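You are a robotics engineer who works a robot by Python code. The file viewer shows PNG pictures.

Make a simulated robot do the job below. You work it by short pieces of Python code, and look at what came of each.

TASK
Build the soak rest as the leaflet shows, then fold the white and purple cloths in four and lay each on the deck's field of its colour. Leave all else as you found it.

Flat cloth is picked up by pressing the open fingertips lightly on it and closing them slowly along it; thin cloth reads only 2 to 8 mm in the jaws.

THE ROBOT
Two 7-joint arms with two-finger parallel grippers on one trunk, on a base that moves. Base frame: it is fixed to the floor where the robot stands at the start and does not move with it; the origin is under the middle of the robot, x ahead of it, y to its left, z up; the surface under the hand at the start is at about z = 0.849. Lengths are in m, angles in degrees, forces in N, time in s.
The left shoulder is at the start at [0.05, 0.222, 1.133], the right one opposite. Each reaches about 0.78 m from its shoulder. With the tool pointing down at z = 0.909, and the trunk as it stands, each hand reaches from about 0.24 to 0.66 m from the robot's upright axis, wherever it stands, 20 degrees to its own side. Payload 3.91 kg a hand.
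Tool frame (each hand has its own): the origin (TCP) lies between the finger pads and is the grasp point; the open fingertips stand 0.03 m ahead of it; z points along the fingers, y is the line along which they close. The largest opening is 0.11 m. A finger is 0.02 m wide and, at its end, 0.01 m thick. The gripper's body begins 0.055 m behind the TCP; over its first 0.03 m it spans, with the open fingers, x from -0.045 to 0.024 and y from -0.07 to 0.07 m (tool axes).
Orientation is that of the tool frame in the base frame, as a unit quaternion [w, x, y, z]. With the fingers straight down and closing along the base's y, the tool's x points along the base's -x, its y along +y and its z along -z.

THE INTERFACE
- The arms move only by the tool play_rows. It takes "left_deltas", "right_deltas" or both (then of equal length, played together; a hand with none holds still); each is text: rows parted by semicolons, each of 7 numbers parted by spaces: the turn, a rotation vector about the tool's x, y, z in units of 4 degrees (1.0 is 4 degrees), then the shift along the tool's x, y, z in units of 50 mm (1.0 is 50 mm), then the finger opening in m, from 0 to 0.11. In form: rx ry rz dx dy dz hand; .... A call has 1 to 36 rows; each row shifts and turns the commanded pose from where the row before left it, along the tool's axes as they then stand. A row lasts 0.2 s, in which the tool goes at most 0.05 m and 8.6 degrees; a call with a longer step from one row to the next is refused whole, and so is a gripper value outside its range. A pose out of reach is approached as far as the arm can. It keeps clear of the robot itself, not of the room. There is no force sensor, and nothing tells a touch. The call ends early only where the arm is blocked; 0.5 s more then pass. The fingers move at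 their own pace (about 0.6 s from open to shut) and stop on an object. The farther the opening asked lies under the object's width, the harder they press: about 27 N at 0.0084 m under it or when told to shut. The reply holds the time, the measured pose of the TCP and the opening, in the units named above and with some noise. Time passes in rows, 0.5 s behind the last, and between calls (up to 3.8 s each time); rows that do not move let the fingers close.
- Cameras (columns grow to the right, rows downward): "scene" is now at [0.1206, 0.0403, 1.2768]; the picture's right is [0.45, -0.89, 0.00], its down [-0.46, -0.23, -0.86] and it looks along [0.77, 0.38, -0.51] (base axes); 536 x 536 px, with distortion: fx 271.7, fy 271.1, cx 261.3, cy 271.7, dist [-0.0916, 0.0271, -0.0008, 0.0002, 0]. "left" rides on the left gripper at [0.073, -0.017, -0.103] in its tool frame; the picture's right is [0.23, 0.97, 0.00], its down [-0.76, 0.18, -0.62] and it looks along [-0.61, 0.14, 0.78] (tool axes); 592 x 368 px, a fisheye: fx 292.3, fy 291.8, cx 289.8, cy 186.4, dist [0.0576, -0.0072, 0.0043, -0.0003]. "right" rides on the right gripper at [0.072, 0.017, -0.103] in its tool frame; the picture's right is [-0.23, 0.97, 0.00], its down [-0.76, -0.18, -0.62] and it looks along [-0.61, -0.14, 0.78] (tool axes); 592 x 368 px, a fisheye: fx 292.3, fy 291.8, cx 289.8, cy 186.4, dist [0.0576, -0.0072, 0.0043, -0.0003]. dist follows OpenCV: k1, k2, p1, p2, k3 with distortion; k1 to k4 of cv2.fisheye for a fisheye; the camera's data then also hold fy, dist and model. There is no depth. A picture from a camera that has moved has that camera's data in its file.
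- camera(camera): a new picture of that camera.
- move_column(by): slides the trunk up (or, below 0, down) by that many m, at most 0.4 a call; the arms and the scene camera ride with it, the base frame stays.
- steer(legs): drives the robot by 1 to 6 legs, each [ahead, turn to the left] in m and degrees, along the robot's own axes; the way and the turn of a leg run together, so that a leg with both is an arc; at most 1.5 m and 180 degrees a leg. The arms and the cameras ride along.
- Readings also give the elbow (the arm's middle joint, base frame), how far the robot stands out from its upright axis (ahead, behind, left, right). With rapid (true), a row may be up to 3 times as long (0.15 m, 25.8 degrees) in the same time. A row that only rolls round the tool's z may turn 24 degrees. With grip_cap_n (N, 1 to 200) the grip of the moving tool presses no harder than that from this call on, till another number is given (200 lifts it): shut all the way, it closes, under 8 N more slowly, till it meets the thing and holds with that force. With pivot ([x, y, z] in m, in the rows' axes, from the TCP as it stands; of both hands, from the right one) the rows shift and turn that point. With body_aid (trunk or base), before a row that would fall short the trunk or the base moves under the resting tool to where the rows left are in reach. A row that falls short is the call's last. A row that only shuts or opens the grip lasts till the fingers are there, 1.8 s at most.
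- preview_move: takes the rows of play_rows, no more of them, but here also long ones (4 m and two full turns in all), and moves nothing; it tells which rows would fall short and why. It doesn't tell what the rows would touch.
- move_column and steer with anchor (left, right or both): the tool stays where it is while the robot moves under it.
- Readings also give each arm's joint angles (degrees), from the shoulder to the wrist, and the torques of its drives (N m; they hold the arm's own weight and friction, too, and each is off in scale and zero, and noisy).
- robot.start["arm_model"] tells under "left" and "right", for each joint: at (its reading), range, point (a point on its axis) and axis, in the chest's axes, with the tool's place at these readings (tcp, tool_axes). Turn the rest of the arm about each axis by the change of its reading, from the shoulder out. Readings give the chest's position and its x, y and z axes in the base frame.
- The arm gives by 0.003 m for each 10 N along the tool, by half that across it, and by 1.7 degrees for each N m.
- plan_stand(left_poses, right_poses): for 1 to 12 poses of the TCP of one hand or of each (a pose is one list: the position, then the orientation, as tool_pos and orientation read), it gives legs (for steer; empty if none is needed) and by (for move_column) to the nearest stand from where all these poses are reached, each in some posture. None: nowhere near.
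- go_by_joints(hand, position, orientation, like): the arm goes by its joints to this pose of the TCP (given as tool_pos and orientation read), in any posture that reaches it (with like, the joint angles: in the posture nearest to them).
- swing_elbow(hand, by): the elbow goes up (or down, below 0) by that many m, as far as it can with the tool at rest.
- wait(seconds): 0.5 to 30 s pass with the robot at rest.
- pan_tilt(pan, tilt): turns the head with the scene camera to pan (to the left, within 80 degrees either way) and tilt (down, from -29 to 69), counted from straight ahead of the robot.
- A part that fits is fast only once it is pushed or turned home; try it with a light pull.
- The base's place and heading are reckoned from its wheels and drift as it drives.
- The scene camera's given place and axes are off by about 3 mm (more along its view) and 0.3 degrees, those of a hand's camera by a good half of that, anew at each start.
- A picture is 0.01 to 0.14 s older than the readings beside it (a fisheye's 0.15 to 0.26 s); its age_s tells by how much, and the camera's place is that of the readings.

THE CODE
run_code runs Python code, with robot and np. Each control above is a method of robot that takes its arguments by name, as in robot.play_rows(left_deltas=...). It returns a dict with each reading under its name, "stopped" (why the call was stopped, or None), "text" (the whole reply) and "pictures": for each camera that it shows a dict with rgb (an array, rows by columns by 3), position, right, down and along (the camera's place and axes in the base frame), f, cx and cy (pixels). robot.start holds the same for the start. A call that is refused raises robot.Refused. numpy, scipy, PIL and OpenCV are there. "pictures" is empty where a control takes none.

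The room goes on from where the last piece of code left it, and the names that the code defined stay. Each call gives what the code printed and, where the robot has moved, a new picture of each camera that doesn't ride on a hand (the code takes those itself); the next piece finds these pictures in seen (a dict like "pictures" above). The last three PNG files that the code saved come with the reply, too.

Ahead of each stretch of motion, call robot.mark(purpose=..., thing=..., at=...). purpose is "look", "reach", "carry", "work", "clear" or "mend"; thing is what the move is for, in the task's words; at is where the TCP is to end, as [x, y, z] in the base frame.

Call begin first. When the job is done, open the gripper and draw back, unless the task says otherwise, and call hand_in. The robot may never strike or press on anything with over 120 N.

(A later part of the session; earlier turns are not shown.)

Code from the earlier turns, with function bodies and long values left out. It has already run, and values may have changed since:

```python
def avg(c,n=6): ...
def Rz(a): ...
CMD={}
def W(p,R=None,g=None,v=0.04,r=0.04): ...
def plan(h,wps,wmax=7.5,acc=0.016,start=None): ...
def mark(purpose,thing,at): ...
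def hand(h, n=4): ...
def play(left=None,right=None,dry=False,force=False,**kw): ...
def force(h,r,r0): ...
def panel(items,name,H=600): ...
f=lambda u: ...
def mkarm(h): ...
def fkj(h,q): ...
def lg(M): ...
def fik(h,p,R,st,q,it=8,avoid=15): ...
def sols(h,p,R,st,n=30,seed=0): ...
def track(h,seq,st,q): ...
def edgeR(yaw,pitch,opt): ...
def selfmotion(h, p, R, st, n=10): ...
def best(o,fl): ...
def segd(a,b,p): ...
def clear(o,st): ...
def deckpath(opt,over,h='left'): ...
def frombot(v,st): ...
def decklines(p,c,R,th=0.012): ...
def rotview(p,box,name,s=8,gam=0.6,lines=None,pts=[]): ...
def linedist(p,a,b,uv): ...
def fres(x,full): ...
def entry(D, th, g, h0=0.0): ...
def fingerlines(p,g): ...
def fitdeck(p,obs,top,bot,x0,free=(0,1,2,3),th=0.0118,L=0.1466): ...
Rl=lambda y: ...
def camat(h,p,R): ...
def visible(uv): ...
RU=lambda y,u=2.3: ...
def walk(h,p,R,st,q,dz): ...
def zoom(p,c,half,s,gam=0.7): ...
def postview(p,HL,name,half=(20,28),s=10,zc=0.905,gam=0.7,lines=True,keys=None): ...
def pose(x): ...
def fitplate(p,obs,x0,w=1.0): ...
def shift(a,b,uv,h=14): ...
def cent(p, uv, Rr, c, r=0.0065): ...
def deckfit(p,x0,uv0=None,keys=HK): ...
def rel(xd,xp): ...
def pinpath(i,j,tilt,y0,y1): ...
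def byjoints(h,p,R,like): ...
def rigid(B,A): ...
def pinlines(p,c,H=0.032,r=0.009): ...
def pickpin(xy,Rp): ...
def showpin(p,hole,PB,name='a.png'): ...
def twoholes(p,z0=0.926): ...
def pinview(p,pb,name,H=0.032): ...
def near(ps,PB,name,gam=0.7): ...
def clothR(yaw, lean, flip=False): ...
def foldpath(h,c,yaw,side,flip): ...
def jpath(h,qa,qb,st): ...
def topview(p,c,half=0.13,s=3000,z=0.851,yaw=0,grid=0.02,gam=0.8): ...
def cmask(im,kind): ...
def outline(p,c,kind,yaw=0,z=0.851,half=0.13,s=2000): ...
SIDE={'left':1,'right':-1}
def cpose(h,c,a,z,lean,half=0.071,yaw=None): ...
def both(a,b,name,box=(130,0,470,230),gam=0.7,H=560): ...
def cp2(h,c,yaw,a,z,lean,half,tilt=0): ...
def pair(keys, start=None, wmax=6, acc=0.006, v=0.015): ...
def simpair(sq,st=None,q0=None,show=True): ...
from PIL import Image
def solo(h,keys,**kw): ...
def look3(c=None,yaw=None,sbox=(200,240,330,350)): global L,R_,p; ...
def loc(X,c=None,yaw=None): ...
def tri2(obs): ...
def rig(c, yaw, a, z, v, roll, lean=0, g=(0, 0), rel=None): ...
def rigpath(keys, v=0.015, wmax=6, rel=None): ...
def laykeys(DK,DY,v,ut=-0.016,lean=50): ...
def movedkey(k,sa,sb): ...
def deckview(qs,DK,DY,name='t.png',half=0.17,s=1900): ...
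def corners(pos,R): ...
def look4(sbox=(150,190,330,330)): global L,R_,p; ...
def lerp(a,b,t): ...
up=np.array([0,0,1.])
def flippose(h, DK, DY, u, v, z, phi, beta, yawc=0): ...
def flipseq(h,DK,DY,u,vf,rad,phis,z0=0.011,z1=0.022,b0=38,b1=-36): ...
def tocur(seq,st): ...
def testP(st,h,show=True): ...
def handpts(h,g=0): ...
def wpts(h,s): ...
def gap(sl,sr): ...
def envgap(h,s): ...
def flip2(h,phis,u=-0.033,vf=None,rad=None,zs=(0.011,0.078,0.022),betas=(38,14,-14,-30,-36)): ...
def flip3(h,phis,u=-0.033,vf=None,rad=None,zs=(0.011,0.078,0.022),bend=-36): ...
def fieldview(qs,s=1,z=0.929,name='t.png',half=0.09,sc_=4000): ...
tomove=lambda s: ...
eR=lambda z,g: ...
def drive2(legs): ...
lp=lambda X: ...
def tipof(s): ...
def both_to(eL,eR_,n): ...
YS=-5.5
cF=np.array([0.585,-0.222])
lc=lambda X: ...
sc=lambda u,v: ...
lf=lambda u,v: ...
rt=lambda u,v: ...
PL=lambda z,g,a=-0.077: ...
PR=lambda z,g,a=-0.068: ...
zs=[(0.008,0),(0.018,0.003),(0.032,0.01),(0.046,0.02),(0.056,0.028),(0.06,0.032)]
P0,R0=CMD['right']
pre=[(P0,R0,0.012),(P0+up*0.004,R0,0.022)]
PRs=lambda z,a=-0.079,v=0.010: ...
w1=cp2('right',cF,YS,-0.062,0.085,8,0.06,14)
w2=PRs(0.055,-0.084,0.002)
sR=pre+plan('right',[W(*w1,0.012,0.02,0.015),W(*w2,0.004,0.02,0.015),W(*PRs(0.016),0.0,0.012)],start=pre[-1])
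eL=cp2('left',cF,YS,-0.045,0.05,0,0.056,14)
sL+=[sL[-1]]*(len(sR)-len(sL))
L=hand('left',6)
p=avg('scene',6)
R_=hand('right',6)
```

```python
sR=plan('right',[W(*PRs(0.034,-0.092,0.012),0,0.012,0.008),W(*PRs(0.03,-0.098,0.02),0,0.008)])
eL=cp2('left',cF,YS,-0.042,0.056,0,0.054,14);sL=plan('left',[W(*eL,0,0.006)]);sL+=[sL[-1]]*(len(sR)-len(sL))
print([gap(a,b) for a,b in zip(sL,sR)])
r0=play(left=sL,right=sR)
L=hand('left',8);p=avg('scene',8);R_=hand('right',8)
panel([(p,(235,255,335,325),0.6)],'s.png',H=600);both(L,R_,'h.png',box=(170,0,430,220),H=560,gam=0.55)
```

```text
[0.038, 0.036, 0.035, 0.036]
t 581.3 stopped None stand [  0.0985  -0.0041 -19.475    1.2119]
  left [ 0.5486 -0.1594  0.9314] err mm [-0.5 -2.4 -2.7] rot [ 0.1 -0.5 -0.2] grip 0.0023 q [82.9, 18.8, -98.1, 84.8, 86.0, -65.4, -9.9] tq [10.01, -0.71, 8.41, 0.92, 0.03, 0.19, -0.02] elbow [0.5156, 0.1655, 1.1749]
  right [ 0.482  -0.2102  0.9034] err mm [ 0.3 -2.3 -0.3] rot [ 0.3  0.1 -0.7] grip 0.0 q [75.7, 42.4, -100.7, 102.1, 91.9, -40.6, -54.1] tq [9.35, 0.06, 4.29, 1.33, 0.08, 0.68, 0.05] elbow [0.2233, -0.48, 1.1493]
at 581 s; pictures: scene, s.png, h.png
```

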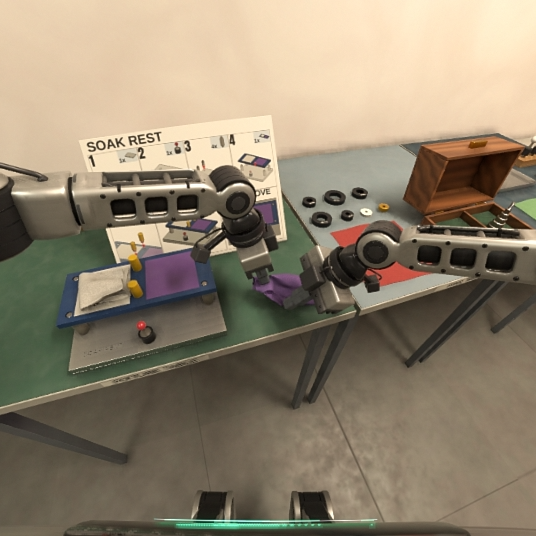

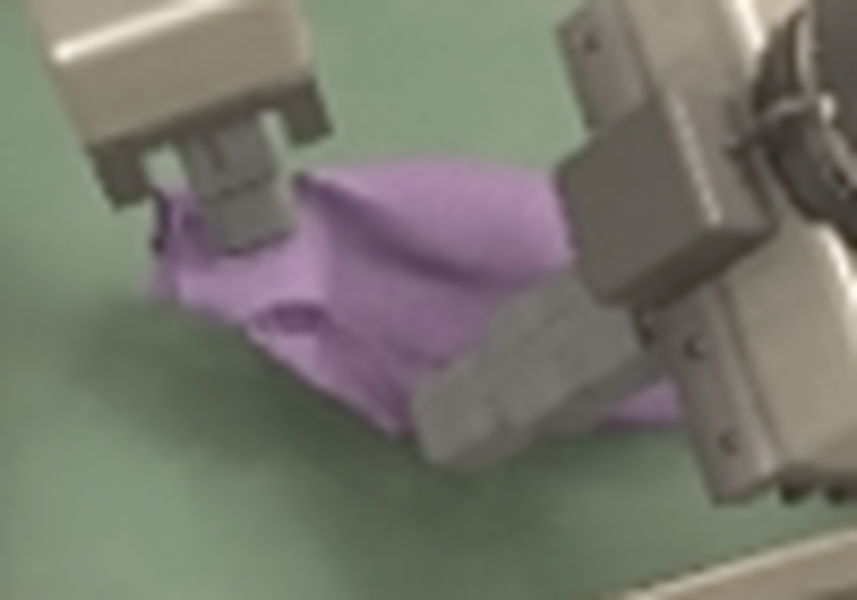

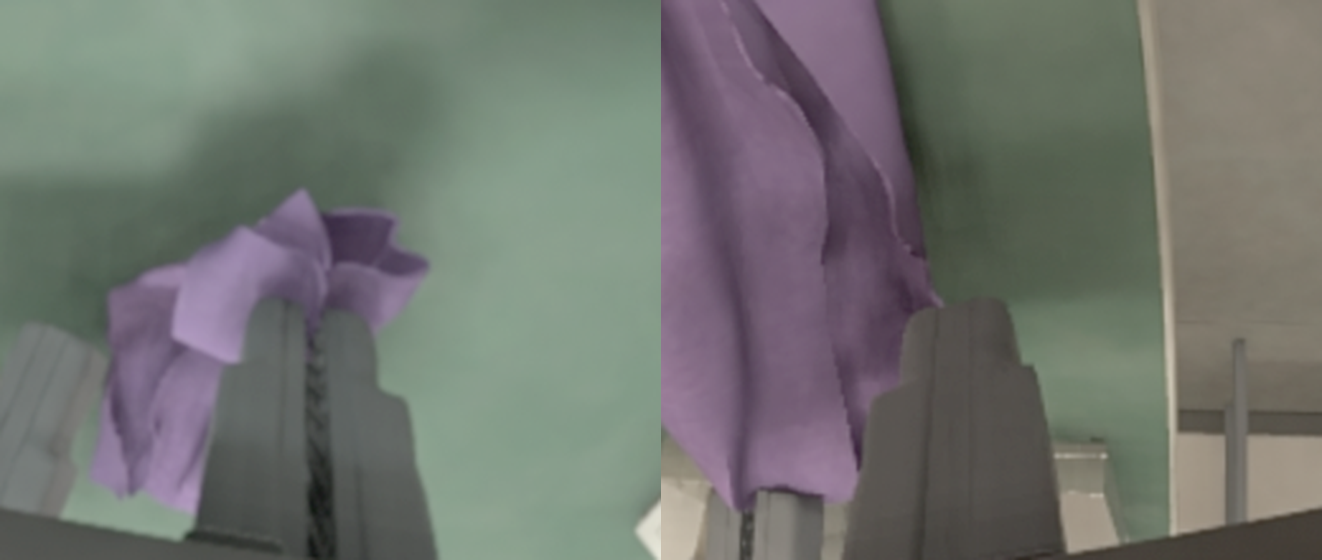

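```python
sR=plan('right',[W(*PRs(0.03,-0.091,0.010),0.014,0.008,0.004),W(*PRs(0.008,-0.090,0.010),0.014,0.008)])
mark('reach','purple cloth',sR[-1][0]);r1=play(right=sR);print(np.round(force('right',r1,r0),1))
Ra=hand('right',6);La=hand('left',6);both(La,Ra,'h.png',box=(170,0,430,220),H=520,gam=0.55)
```

```text
t 582.5 stopped None stand [  0.0977  -0.0033 -19.475    1.212 ]
  right [ 0.4879 -0.2186  0.8826] err mm [-0.8  0.1  0.9] rot [ 0.4  0.2 -0.6] grip 0.0142 q [72.7, 41.6, -100.0, 97.6, 94.0, -39.9, -59.5] tq [8.66, 0.5, 3.83, 0.17, -0.07, 0.5, -0.05] elbow [0.2211, -0.4758, 1.1419]
[ 2.  -0.7 -3.2]
at 583 s; pictures: scene, h.png
```

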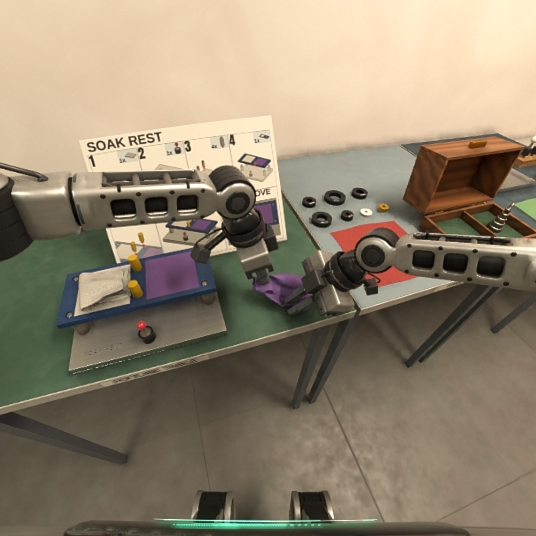

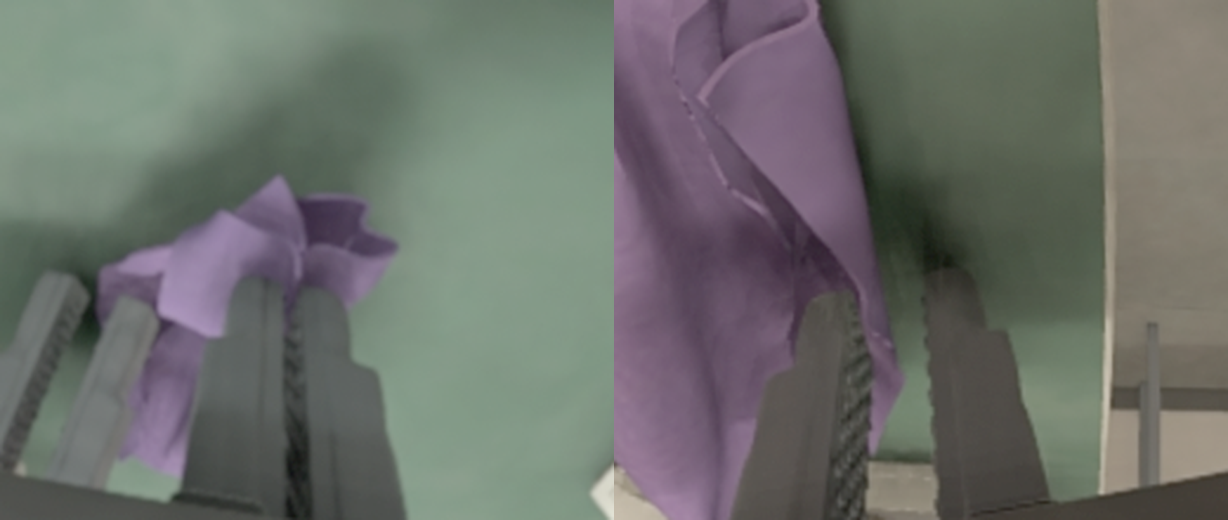

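```python
e=PRs(0.0085,-0.090,0.010)
r1=play(right=[e+(0.0,)],grip_cap_n=8)
eL=cp2('left',cF,YS,0.0,0.045,0,0.054,10)
mark('work','purple cloth',eL[0]);r2=play(left=plan('left',[W(*eL,0,0.009)]))
for h in SIDE: print(h,np.round(force(h,r2,r1),1),r2[h+'_grip_width'])
L=hand('left',6);p=avg('scene',6);R_=hand('right',6)
panel([(p,(225,235,365,345),0.6)],'s.png',H=600);both(L,R_,'h.png',box=(170,0,430,220),H=500,gam=0.55)
```

```text
t 583.5 stopped None stand [  0.0982  -0.0034 -19.4696   1.2118]
  right [ 0.4878 -0.22    0.8824] err mm [-0.9 -1.3  0.2] rot [ 0.4 -0.  -0.5] grip 0.0021 q [72.7, 41.7, -100.0, 97.7, 93.6, -39.7, -59.4] tq [8.65, 1.27, 3.33, 1.28, 0.11, 0.1, 0.05] elbow [0.2211, -0.4758, 1.1419]
t 585.2 stopped None stand [  0.0982  -0.0034 -19.4696   1.2119]
  left [ 0.5917 -0.165   0.9229] err mm [ 1.  -1.9 -0.6] rot [-0.2 -0.4 -0.3] grip 0.002 q [81.8, 13.2, -97.3, 69.5, 88.7, -69.0, -20.0] tq [11.12, -0.51, 7.36, 0.78, -0.07, 0.18, 0.02] elbow [0.5085, 0.1382, 1.1697]
left [0.1 1.  0.6] 0.002
right [0.4 0.3 0. ] 0.0021
at 585 s; pictures: scene, s.png, h.png
```

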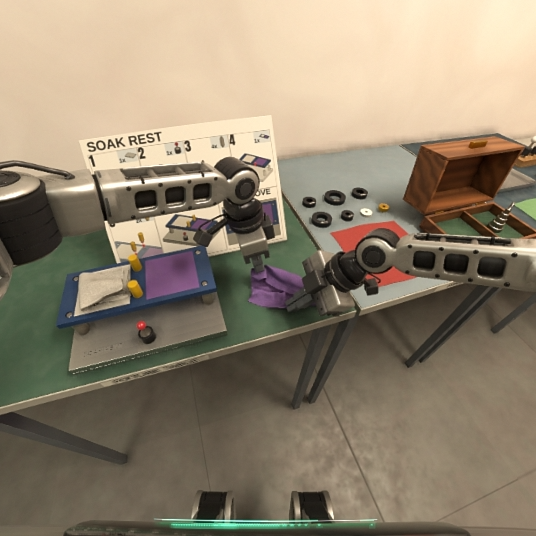

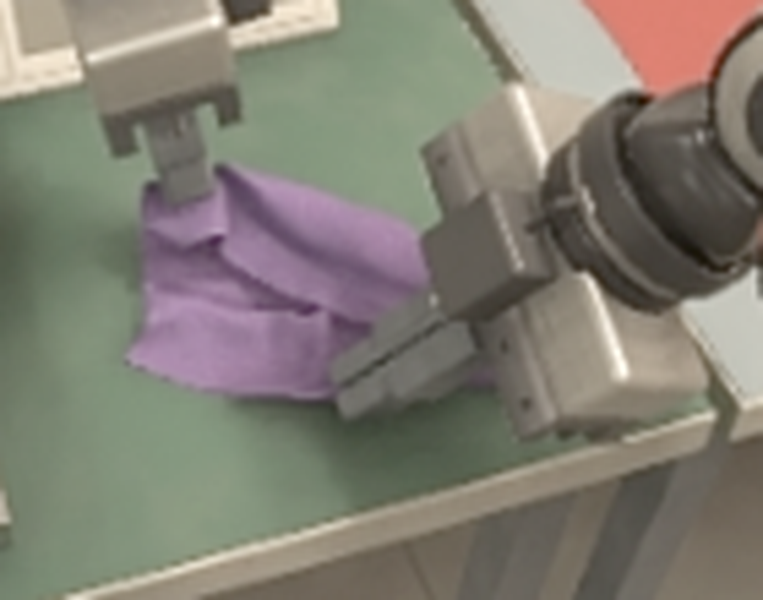

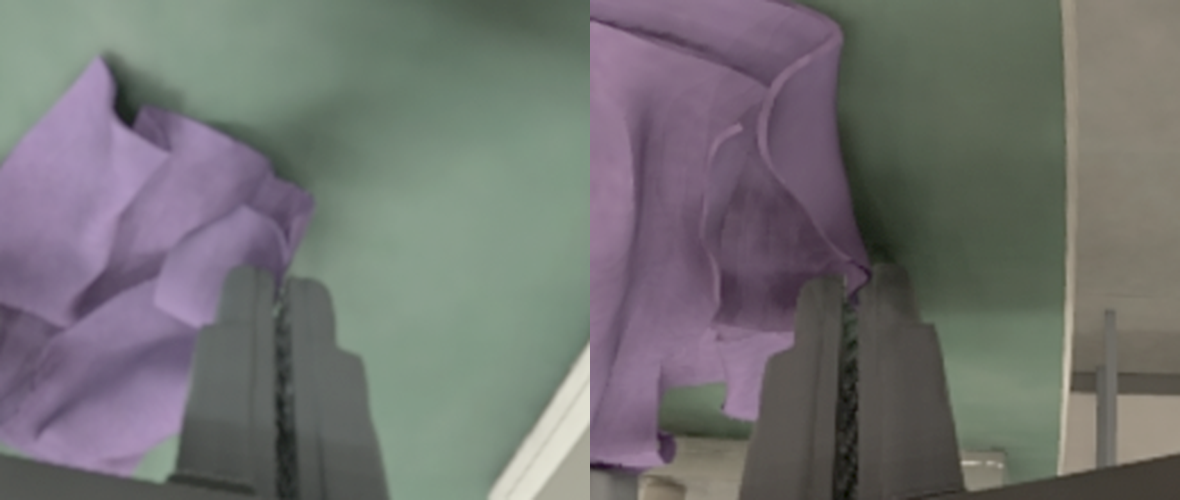

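```python
eL=cp2('left',cF,YS,0.034,0.02,-8,0.054,4)
mark('work','purple cloth',eL[0]);r2=play(left=plan('left',[W(*eL,0,0.009)]))
for h in SIDE: print(h,np.round(force(h,r2,r1),1),r2[h+'_grip_width'])
L=hand('left',6);p=avg('scene',6);R_=hand('right',6)
panel([(p,(225,235,365,345),0.6)],'s.png',H=600);both(L,R_,'h.png',box=(120,0,430,220),H=480,gam=0.55)
```

```text
t 586.9 stopped None stand [  0.0982  -0.0032 -19.475    1.2119]
  left [ 0.6284 -0.1724  0.8987] err mm [ 0.  -2.6  0.1] rot [-0.1 -0.5 -0. ] grip 0.002 q [78.0, -2.6, -95.0, 33.2, 95.6, -79.3, -40.8] tq [11.98, -0.84, 4.18, 0.68, 0.12, 0.05, 0.04] elbow [0.4836, 0.0596, 1.1497]
left [0.  2.2 1.3] 0.002
right [-0.3 -0.2  0.2] 0.0021
at 587 s; pictures: scene, s.png, h.png
```

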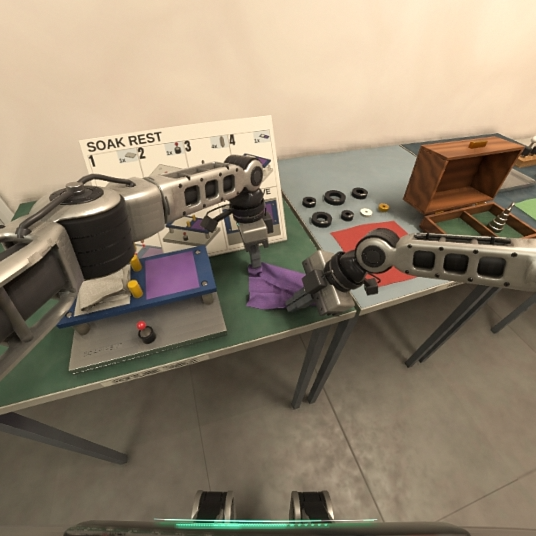

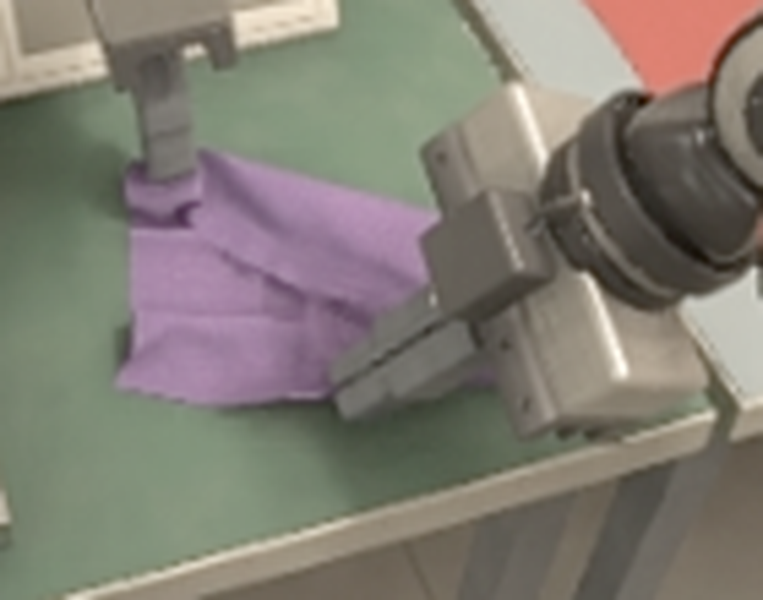

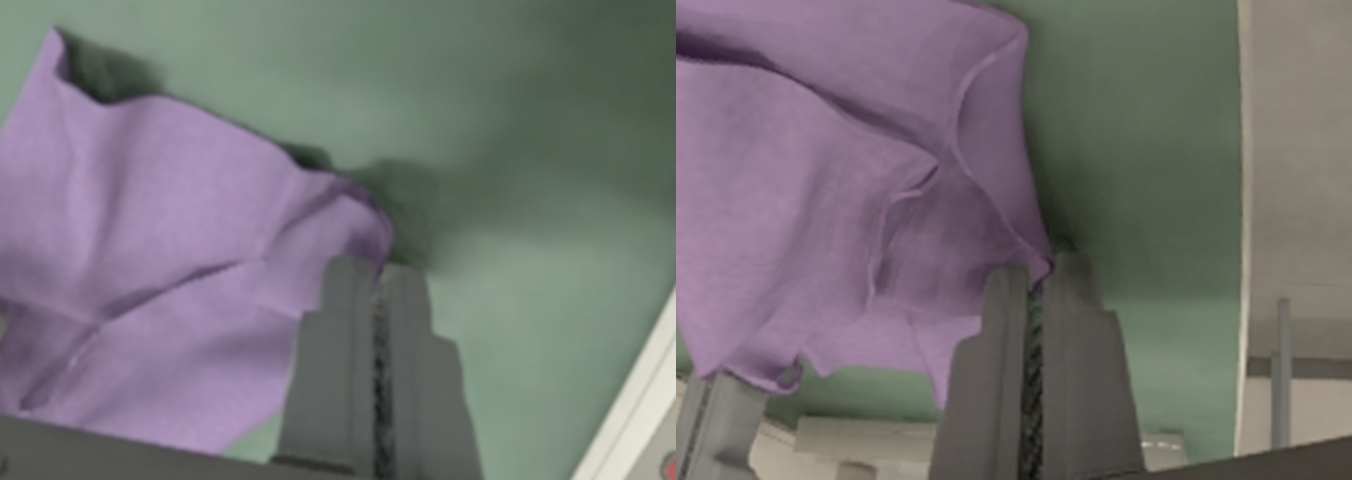

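```python
P0,R0=CMD['right']
pre=[(P0+up*0.001,R0,0.012)]
w1=PRs(0.04,-0.092,0.002);w2=cp2('right',cF,YS,-0.06,0.075,4,0.085,6)
sR=pre+plan('right',[W(*w1,0.014,0.014,0.012),W(*w2,0.022,0.022)],start=pre[-1])
mark('reach','purple cloth',w2[0]);r0=play(right=sR,grip_cap_n=200)
L=hand('left',6);p=avg('scene',8);R_=hand('right',8)
panel([(p,(225,235,365,345),0.6)],'s.png',H=700);both(L,R_,'h.png',box=(120,0,430,220),H=480,gam=0.55)
Image.fromarray(np.hstack([topview(q,cF,0.125,2400,0.853,YS,0.01,0.6) for q in (p,R_)])).save('t.png')
```

```text
t 589.7 stopped None stand [  0.0978  -0.0043 -19.475    1.2105]
  right [ 0.5138 -0.307   0.953 ] err mm [-1.  -3.2 -0.8] rot [ 0.3  0.2 -0.8] grip 0.0222 q [90.6, 36.3, -104.0, 89.7, 93.1, -69.3, -50.8] tq [11.16, -0.67, 4.42, -0.39, 0.07, 0.02, 0.01] elbow [0.2509, -0.4637, 1.2094]
at 590 s; pictures: scene, s.png, h.png, t.png
```

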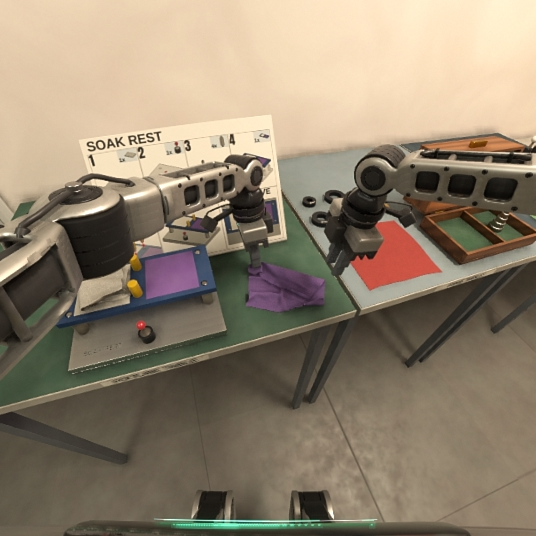

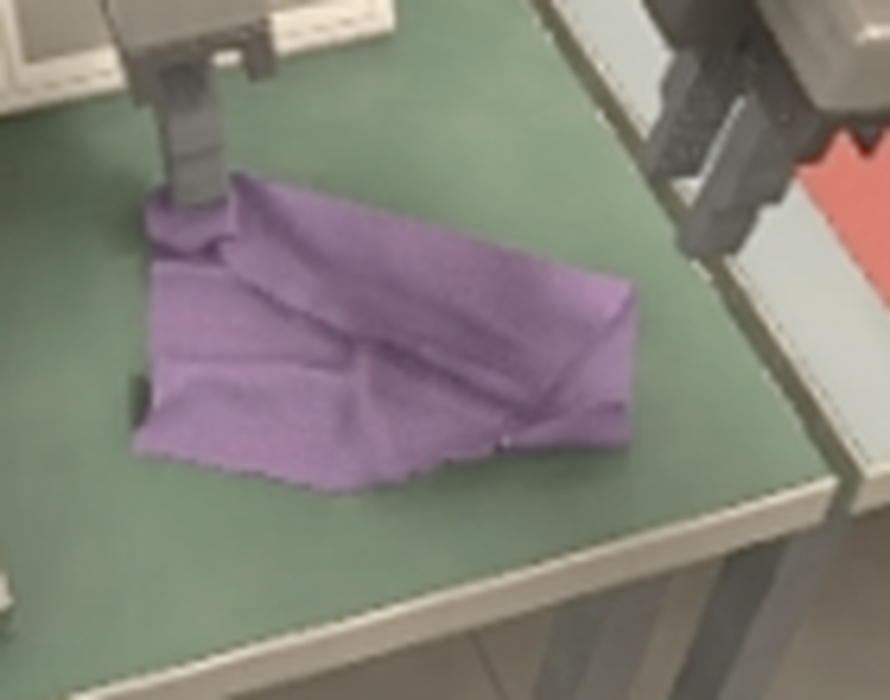

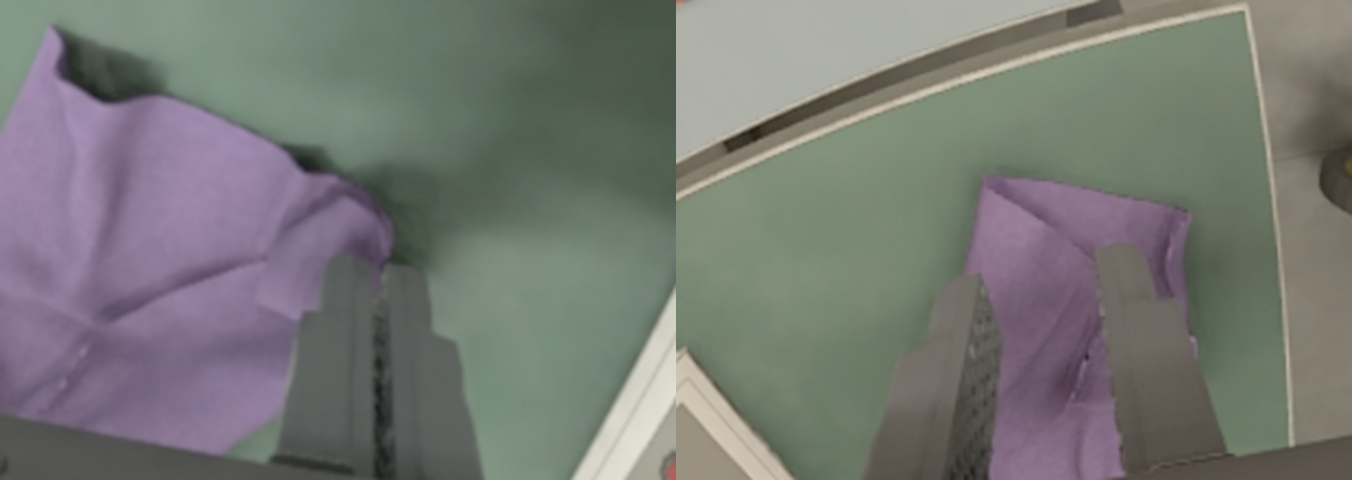

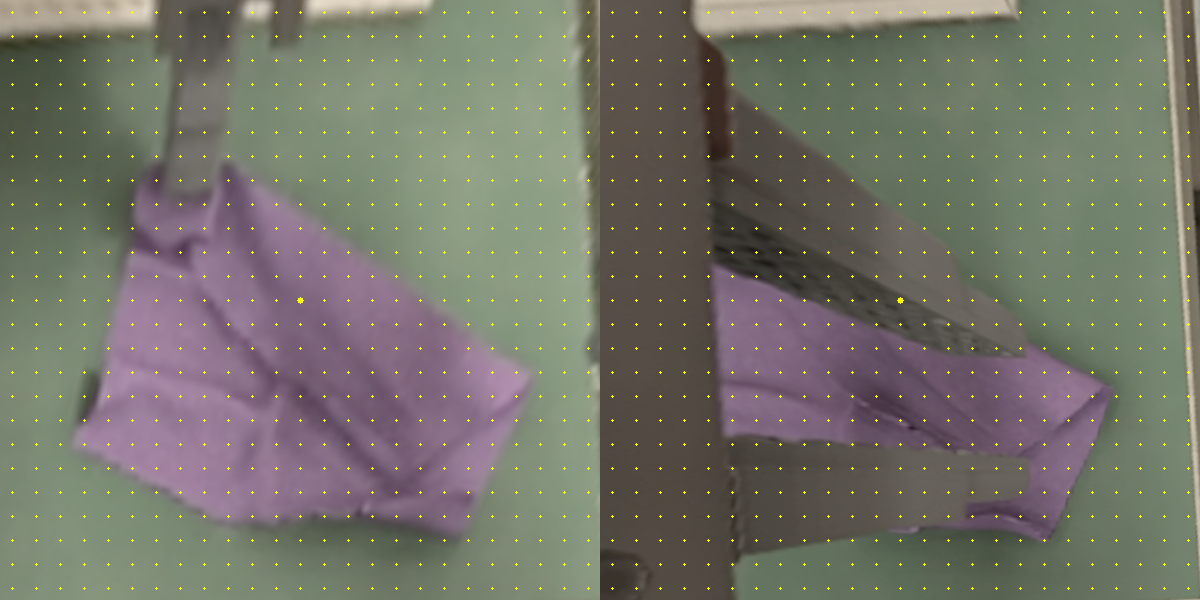

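```python
PR=lambda z,g,a=-0.058,v=-0.044:cp2('right',cF,YS,a,z,0,-v,0)+(g,)
sR=plan('right',[W(*PR(0.04,0.02),0.018,0.012),W(*PR(0.018,0.02),0.012)])
mark('reach','purple cloth',sR[-1][0]);r0=play(right=sR)
R_=hand('right',8);L=hand('left',6);both(L,R_,'h.png',box=(120,0,430,260),H=560,gam=0.55)
Image.fromarray(np.hstack([topview(q,cF+(Rz(YS)@[-0.06,-0.04,0])[:2],0.06,5000,0.854,YS,0.01,0.6) for q in (L,R_)])).save('t.png')
```

```text
t 591.3 stopped None stand [  0.0974  -0.0034 -19.475    1.2102]
  right [ 0.5218 -0.2617  0.8957] err mm [-1.2 -1.5 -1.3] rot [ 0.2 -0.  -0.6] grip 0.0202 q [86.5, 23.6, -108.6, 82.0, 89.7, -69.6, -44.3] tq [11.46, -0.17, 4.26, 0.02, 0.02, -0.09, 0.05] elbow [0.3003, -0.4177, 1.184]
at 591 s; pictures: scene, h.png, t.png
```

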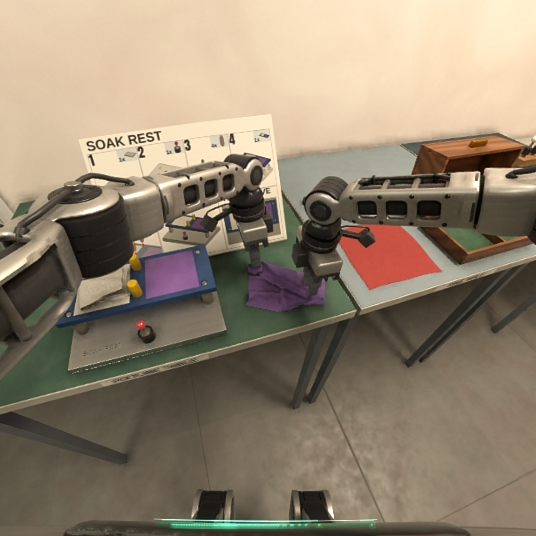

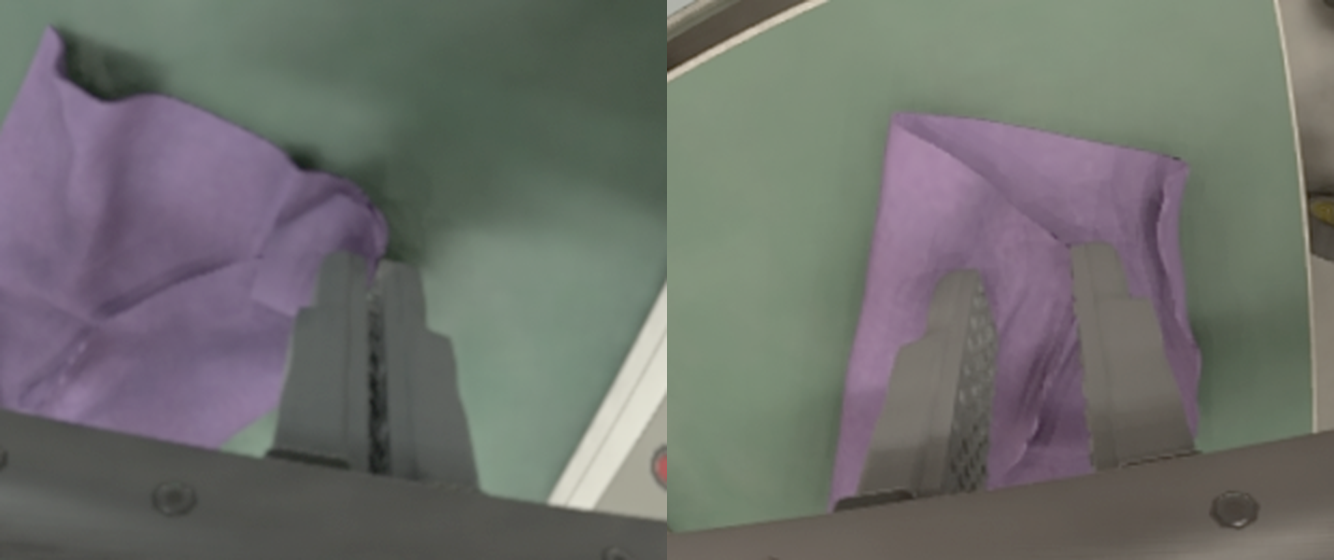

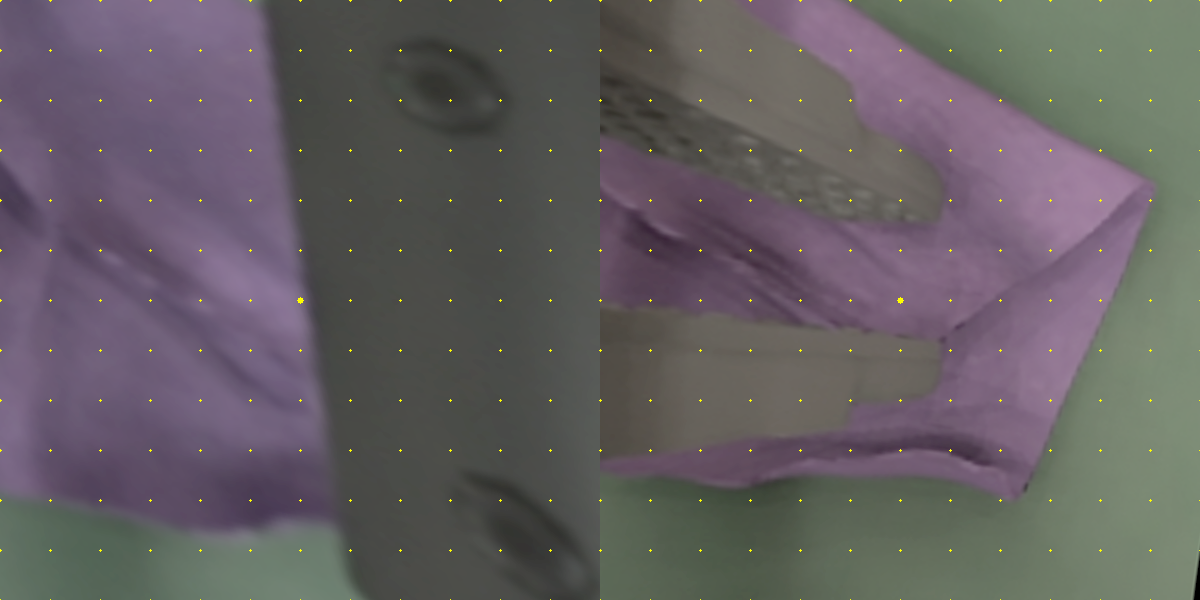

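```python
PR=lambda z,g,a=-0.052,v=-0.040:cp2('right',cF,YS,a,z,0,-v,0)+(g,)
mark('work','purple cloth',PR(0.003,0)[0])
r1=play(right=[PR(0.01,0.02),PR(0.005,0.02),PR(0.003,0.02),PR(0.003,0.013),PR(0.003,0.006),PR(0.003,0.0)])
print(np.round(force('right',r1,r0),1))
r2=play(right=plan('right',[W(*PR(0.03,0,-0.045,-0.044),0.012,0.01),W(*PR(0.042,0,-0.022,-0.06),0.012)]))
L=hand('left',6);p=avg('scene',8);R_=hand('right',6)
panel([(p,(225,235,365,345),0.6)],'s.png',H=600);both(L,R_,'h.png',box=(120,0,470,240),H=460,gam=0.55)
```

```text
t 593.1 stopped None stand [  0.0972  -0.0032 -19.475    1.2102]
  right [ 0.5266 -0.2573  0.8836] err mm [-2.8 -0.5  1.6] rot [ 0.3  0.2 -0.7] grip 0.0 q [84.6, 21.7, -108.6, 79.0, 89.3, -68.8, -45.3] tq [10.76, -0.31, 3.59, -0.16, -0.03, 0.12, 0.06] elbow [0.307, -0.4088, 1.1795]
[ 1.   0.1 -2.6]
t 594.8 stopped None stand [  0.1002  -0.0036 -19.475    1.2112]
  right [ 0.5541 -0.281   0.9187] err mm [-3.3 -1.4 -2.3] rot [ 0.3  0.2 -0.7] grip 0.0 q [87.6, 21.0, -106.5, 72.0, 93.7, -72.8, -52.7] tq [12.63, 0.24, 3.9, -0.25, -0.09, -0.1, 0.09] elbow [0.31, -0.4092, 1.1946]
at 595 s; pictures: scene, s.png, h.png
```

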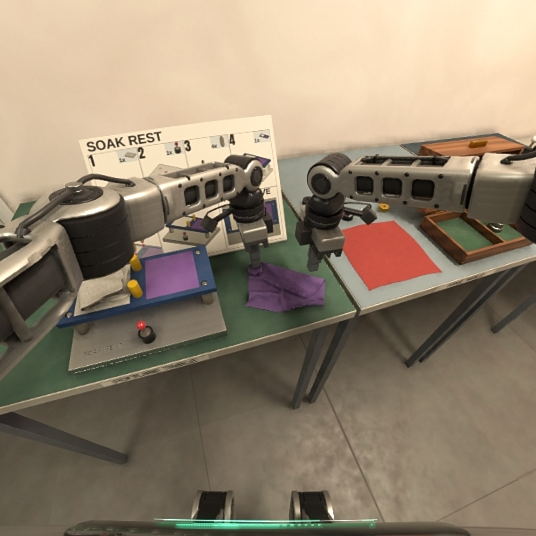

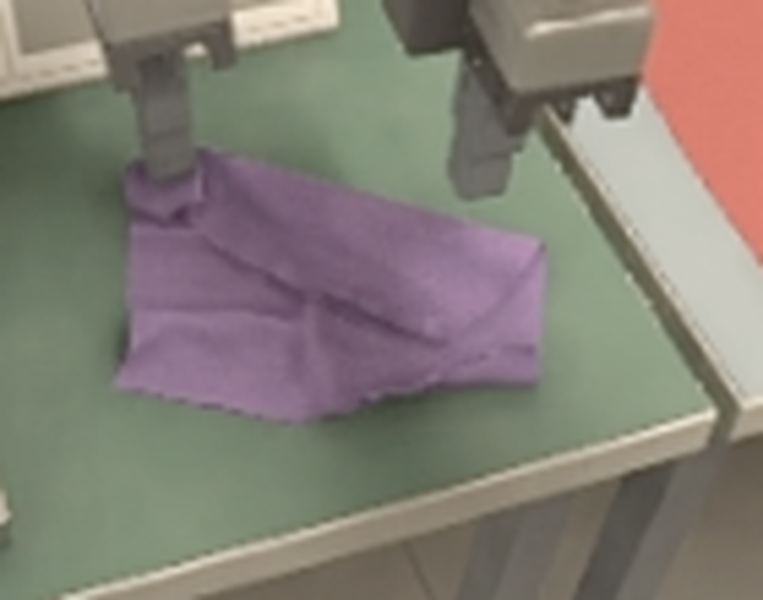

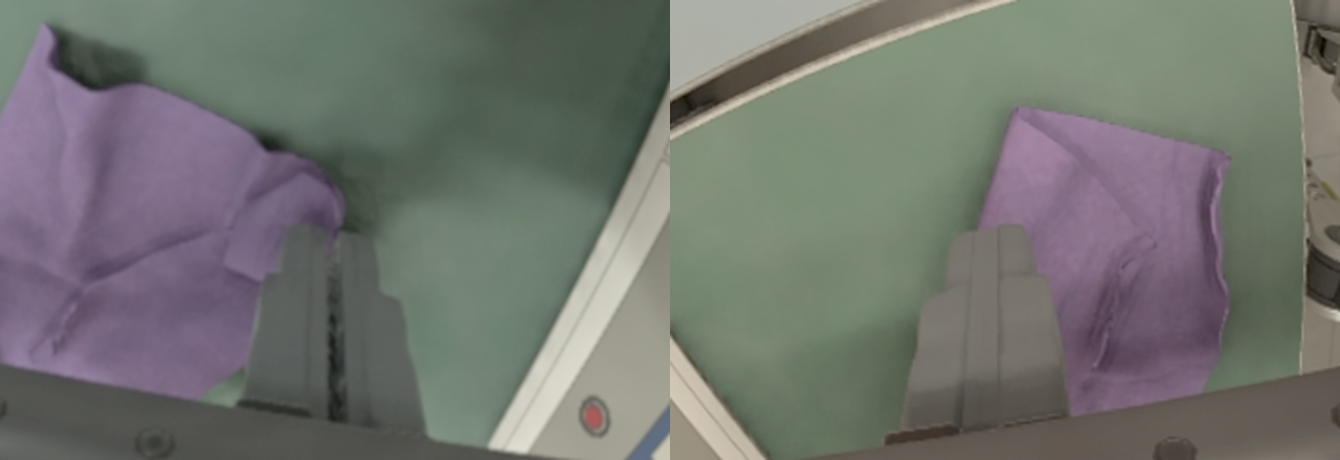

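```python
R_=hand('right',10);p=avg('scene',10)
Image.fromarray(np.hstack([topview(q,cF+(Rz(YS)@[-0.05,-0.04,0])[:2],0.07,5000,0.853,YS,0.01,0.5) for q in (p,R_)])).save('t.png')
```

```text
at 595 s; pictures: t.png
```

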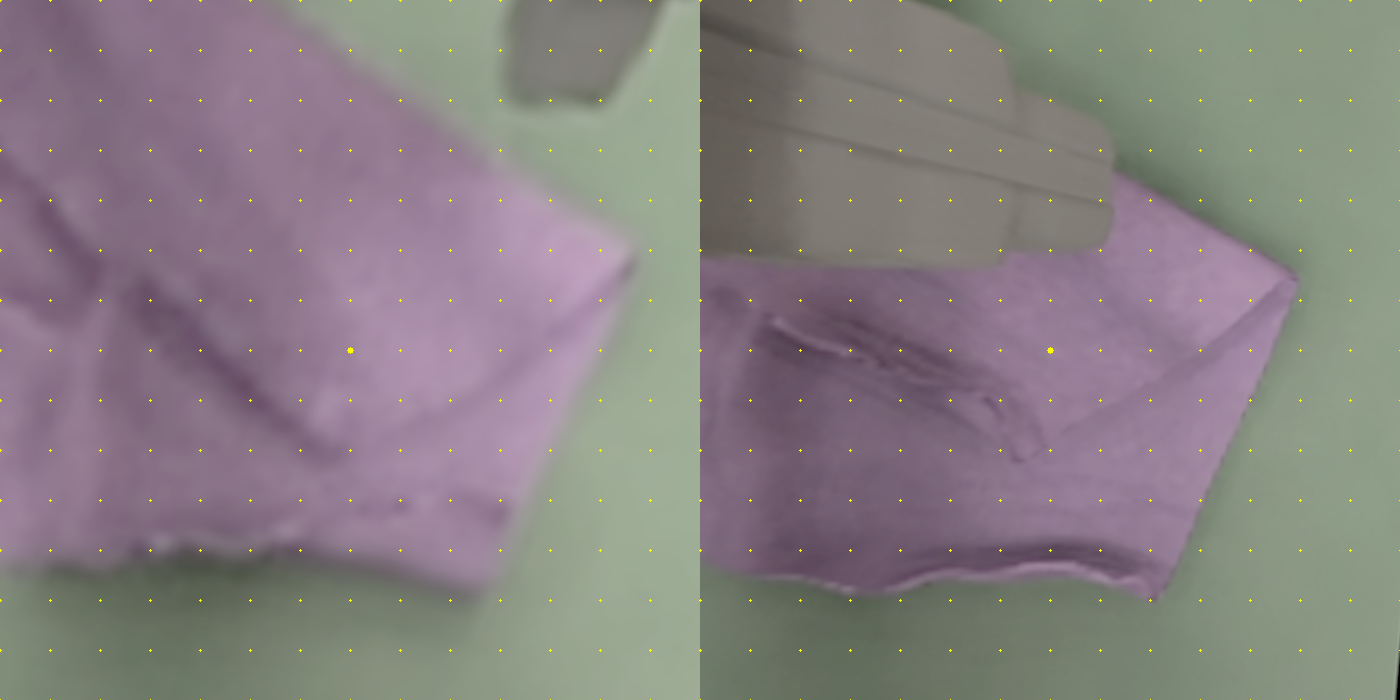

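```python
cH=cF+(Rz(YS)@[-0.0565,-0.024,0])[:2];YHm=YS-25
PH=lambda z,g,a=0.0:cp2('right',cH,YHm,a,z,-5,0,0)+(g,)
sR=plan('right',[W(*PH(0.03,0.026),0.016,0.012),W(*PH(0.012,0.026),0.01)]);simpair({'right':sR});print(gap(CMD['left']+(0,),sR[-1]))
mark('reach','purple cloth',PH(0.004,0)[0]);r0=play(right=sR)
Ra=hand('right',6)
r1=play(right=[PH(0.007,0.026),PH(0.0035,0.026)]);print(np.round(force('right',r1,r0),1))
r2=play(right=[PH(0.003,g) for g in (0.022,0.018,0.014,0.01,0.006,0.003,0.0)]);print(np.round(force('right',r2,r0),1))
R_=hand('right',6);both(Ra,R_,'h.png',box=(190,30,420,220),H=540,gam=0.55)
```

```text
right 6 err 0.0 marg 39 min [  85   19 -108   73   94  -74  -47] max [  88   21 -107   77   96  -72  -23] wrist r 0.51
0.027
t 596.3 stopped None stand [  0.1001  -0.0037 -19.475    1.2114]
  right [ 0.5269 -0.2434  0.8901] err mm [-1.8 -1.6 -0.8] rot [ 0.3  0.1 -0.5] grip 0.0252 q [84.5, 19.1, -107.6, 74.8, 95.1, -71.6, -23.6] tq [11.79, 0.13, 4.16, -0.19, 0.06, -0.12, 0.05] elbow [0.3122, -0.401, 1.1777]
t 597.0 stopped None stand [  0.0998  -0.0035 -19.475    1.2115]
  right [ 0.5275 -0.2436  0.8846] err mm [-1.2 -1.8  2.2] rot [ 0.3 -0.1 -0.6] grip 0.0249 q [83.7, 18.9, -107.7, 74.2, 94.7, -71.1, -23.8] tq [10.25, -1.01, 3.32, 0.11, 0.02, 0.15, 0.06] elbow [0.3134, -0.3973, 1.1749]
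[ 1.1  1.9 -4.2]
t 599.4 stopped None stand [  0.0997  -0.0035 -19.475    1.2114]
  right [ 0.5271 -0.2435  0.8846] err mm [-1.6 -1.7  2.7] rot [ 0.4  0.  -0.9] grip 0.0031 q [83.6, 18.8, -107.6, 74.0, 94.8, -71.4, -23.7] tq [9.97, -1.46, 3.22, -0.67, 0.01, 0.3, -0.01] elbow [0.3134, -0.3973, 1.1749]
[ 3.6  2.3 -6.6]
at 599 s; pictures: scene, h.png
```

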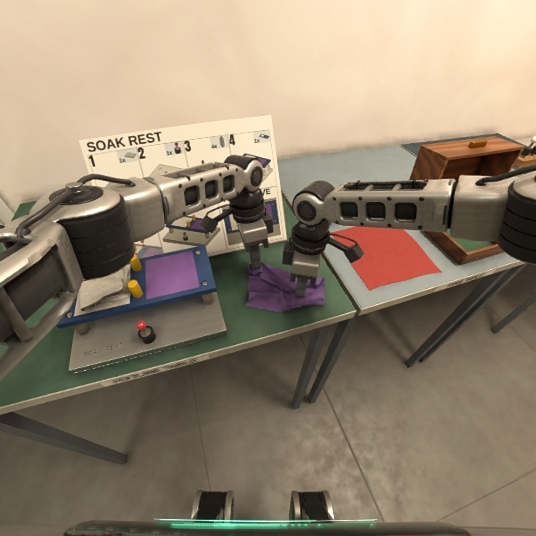

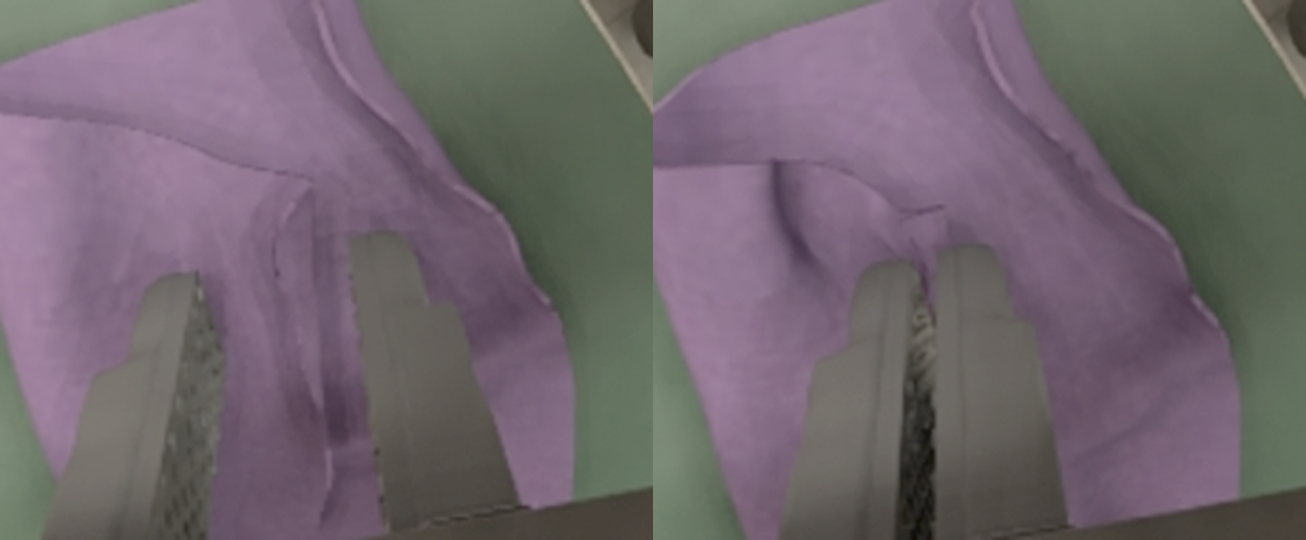

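```python
PQ=lambda a,v,z,yw,ln=0:cp2('right',cF+(Rz(YS)@[a,v,0])[:2],yw,0,z,ln,0,0)
sR=plan('right',[W(*PQ(-0.045,-0.032,0.032,YHm),0,0.012,0.012),W(*PQ(-0.008,-0.055,0.054,-26),0,0.014,0.02),W(*PQ(0.038,-0.082,0.014,-22),0,0.012)])
simpair({'right':sR});print([round(float(np.linalg.norm(tipof(s)-tipof(CMD['left']))),3) for s in sR])
mark('work','purple cloth',sR[-1][0]);r2=play(right=sR)
L=hand('left',6);p=avg('scene',8);R_=hand('right',6)
panel([(p,(225,235,365,345),0.6)],'s.png',H=700);both(L,R_,'h.png',box=(120,0,470,240),H=460,gam=0.55)
Image.fromarray(np.hstack([topview(q,cF,0.125,2400,0.853,YS,0.01,0.6) for q in (p,R_)])).save('t.png')
```

```text
right 12 err 0.0 marg 31 min [  82    8 -108   41   92  -74  -55] max [  88   20 -105   78   97  -71  -21] wrist r 0.5
[0.119, 0.117, 0.117, 0.117, 0.118, 0.12, 0.121, 0.123, 0.125, 0.129, 0.133, 0.136]
t 602.3 stopped None stand [  0.0982  -0.0039 -19.475    1.2122]
  right [ 0.6128 -0.3075  0.8931] err mm [-2.2 -0.2  0.1] rot [ 0.9  0.2 -0.4] grip 0.0023 q [81.2, 8.6, -104.1, 40.4, 97.0, -73.5, -55.2] tq [13.85, 3.78, 1.68, -2.18, -0.76, -0.26, 0.1] elbow [0.3411, -0.35, 1.1617]
at 602 s; pictures: scene, s.png, h.png, t.png
```

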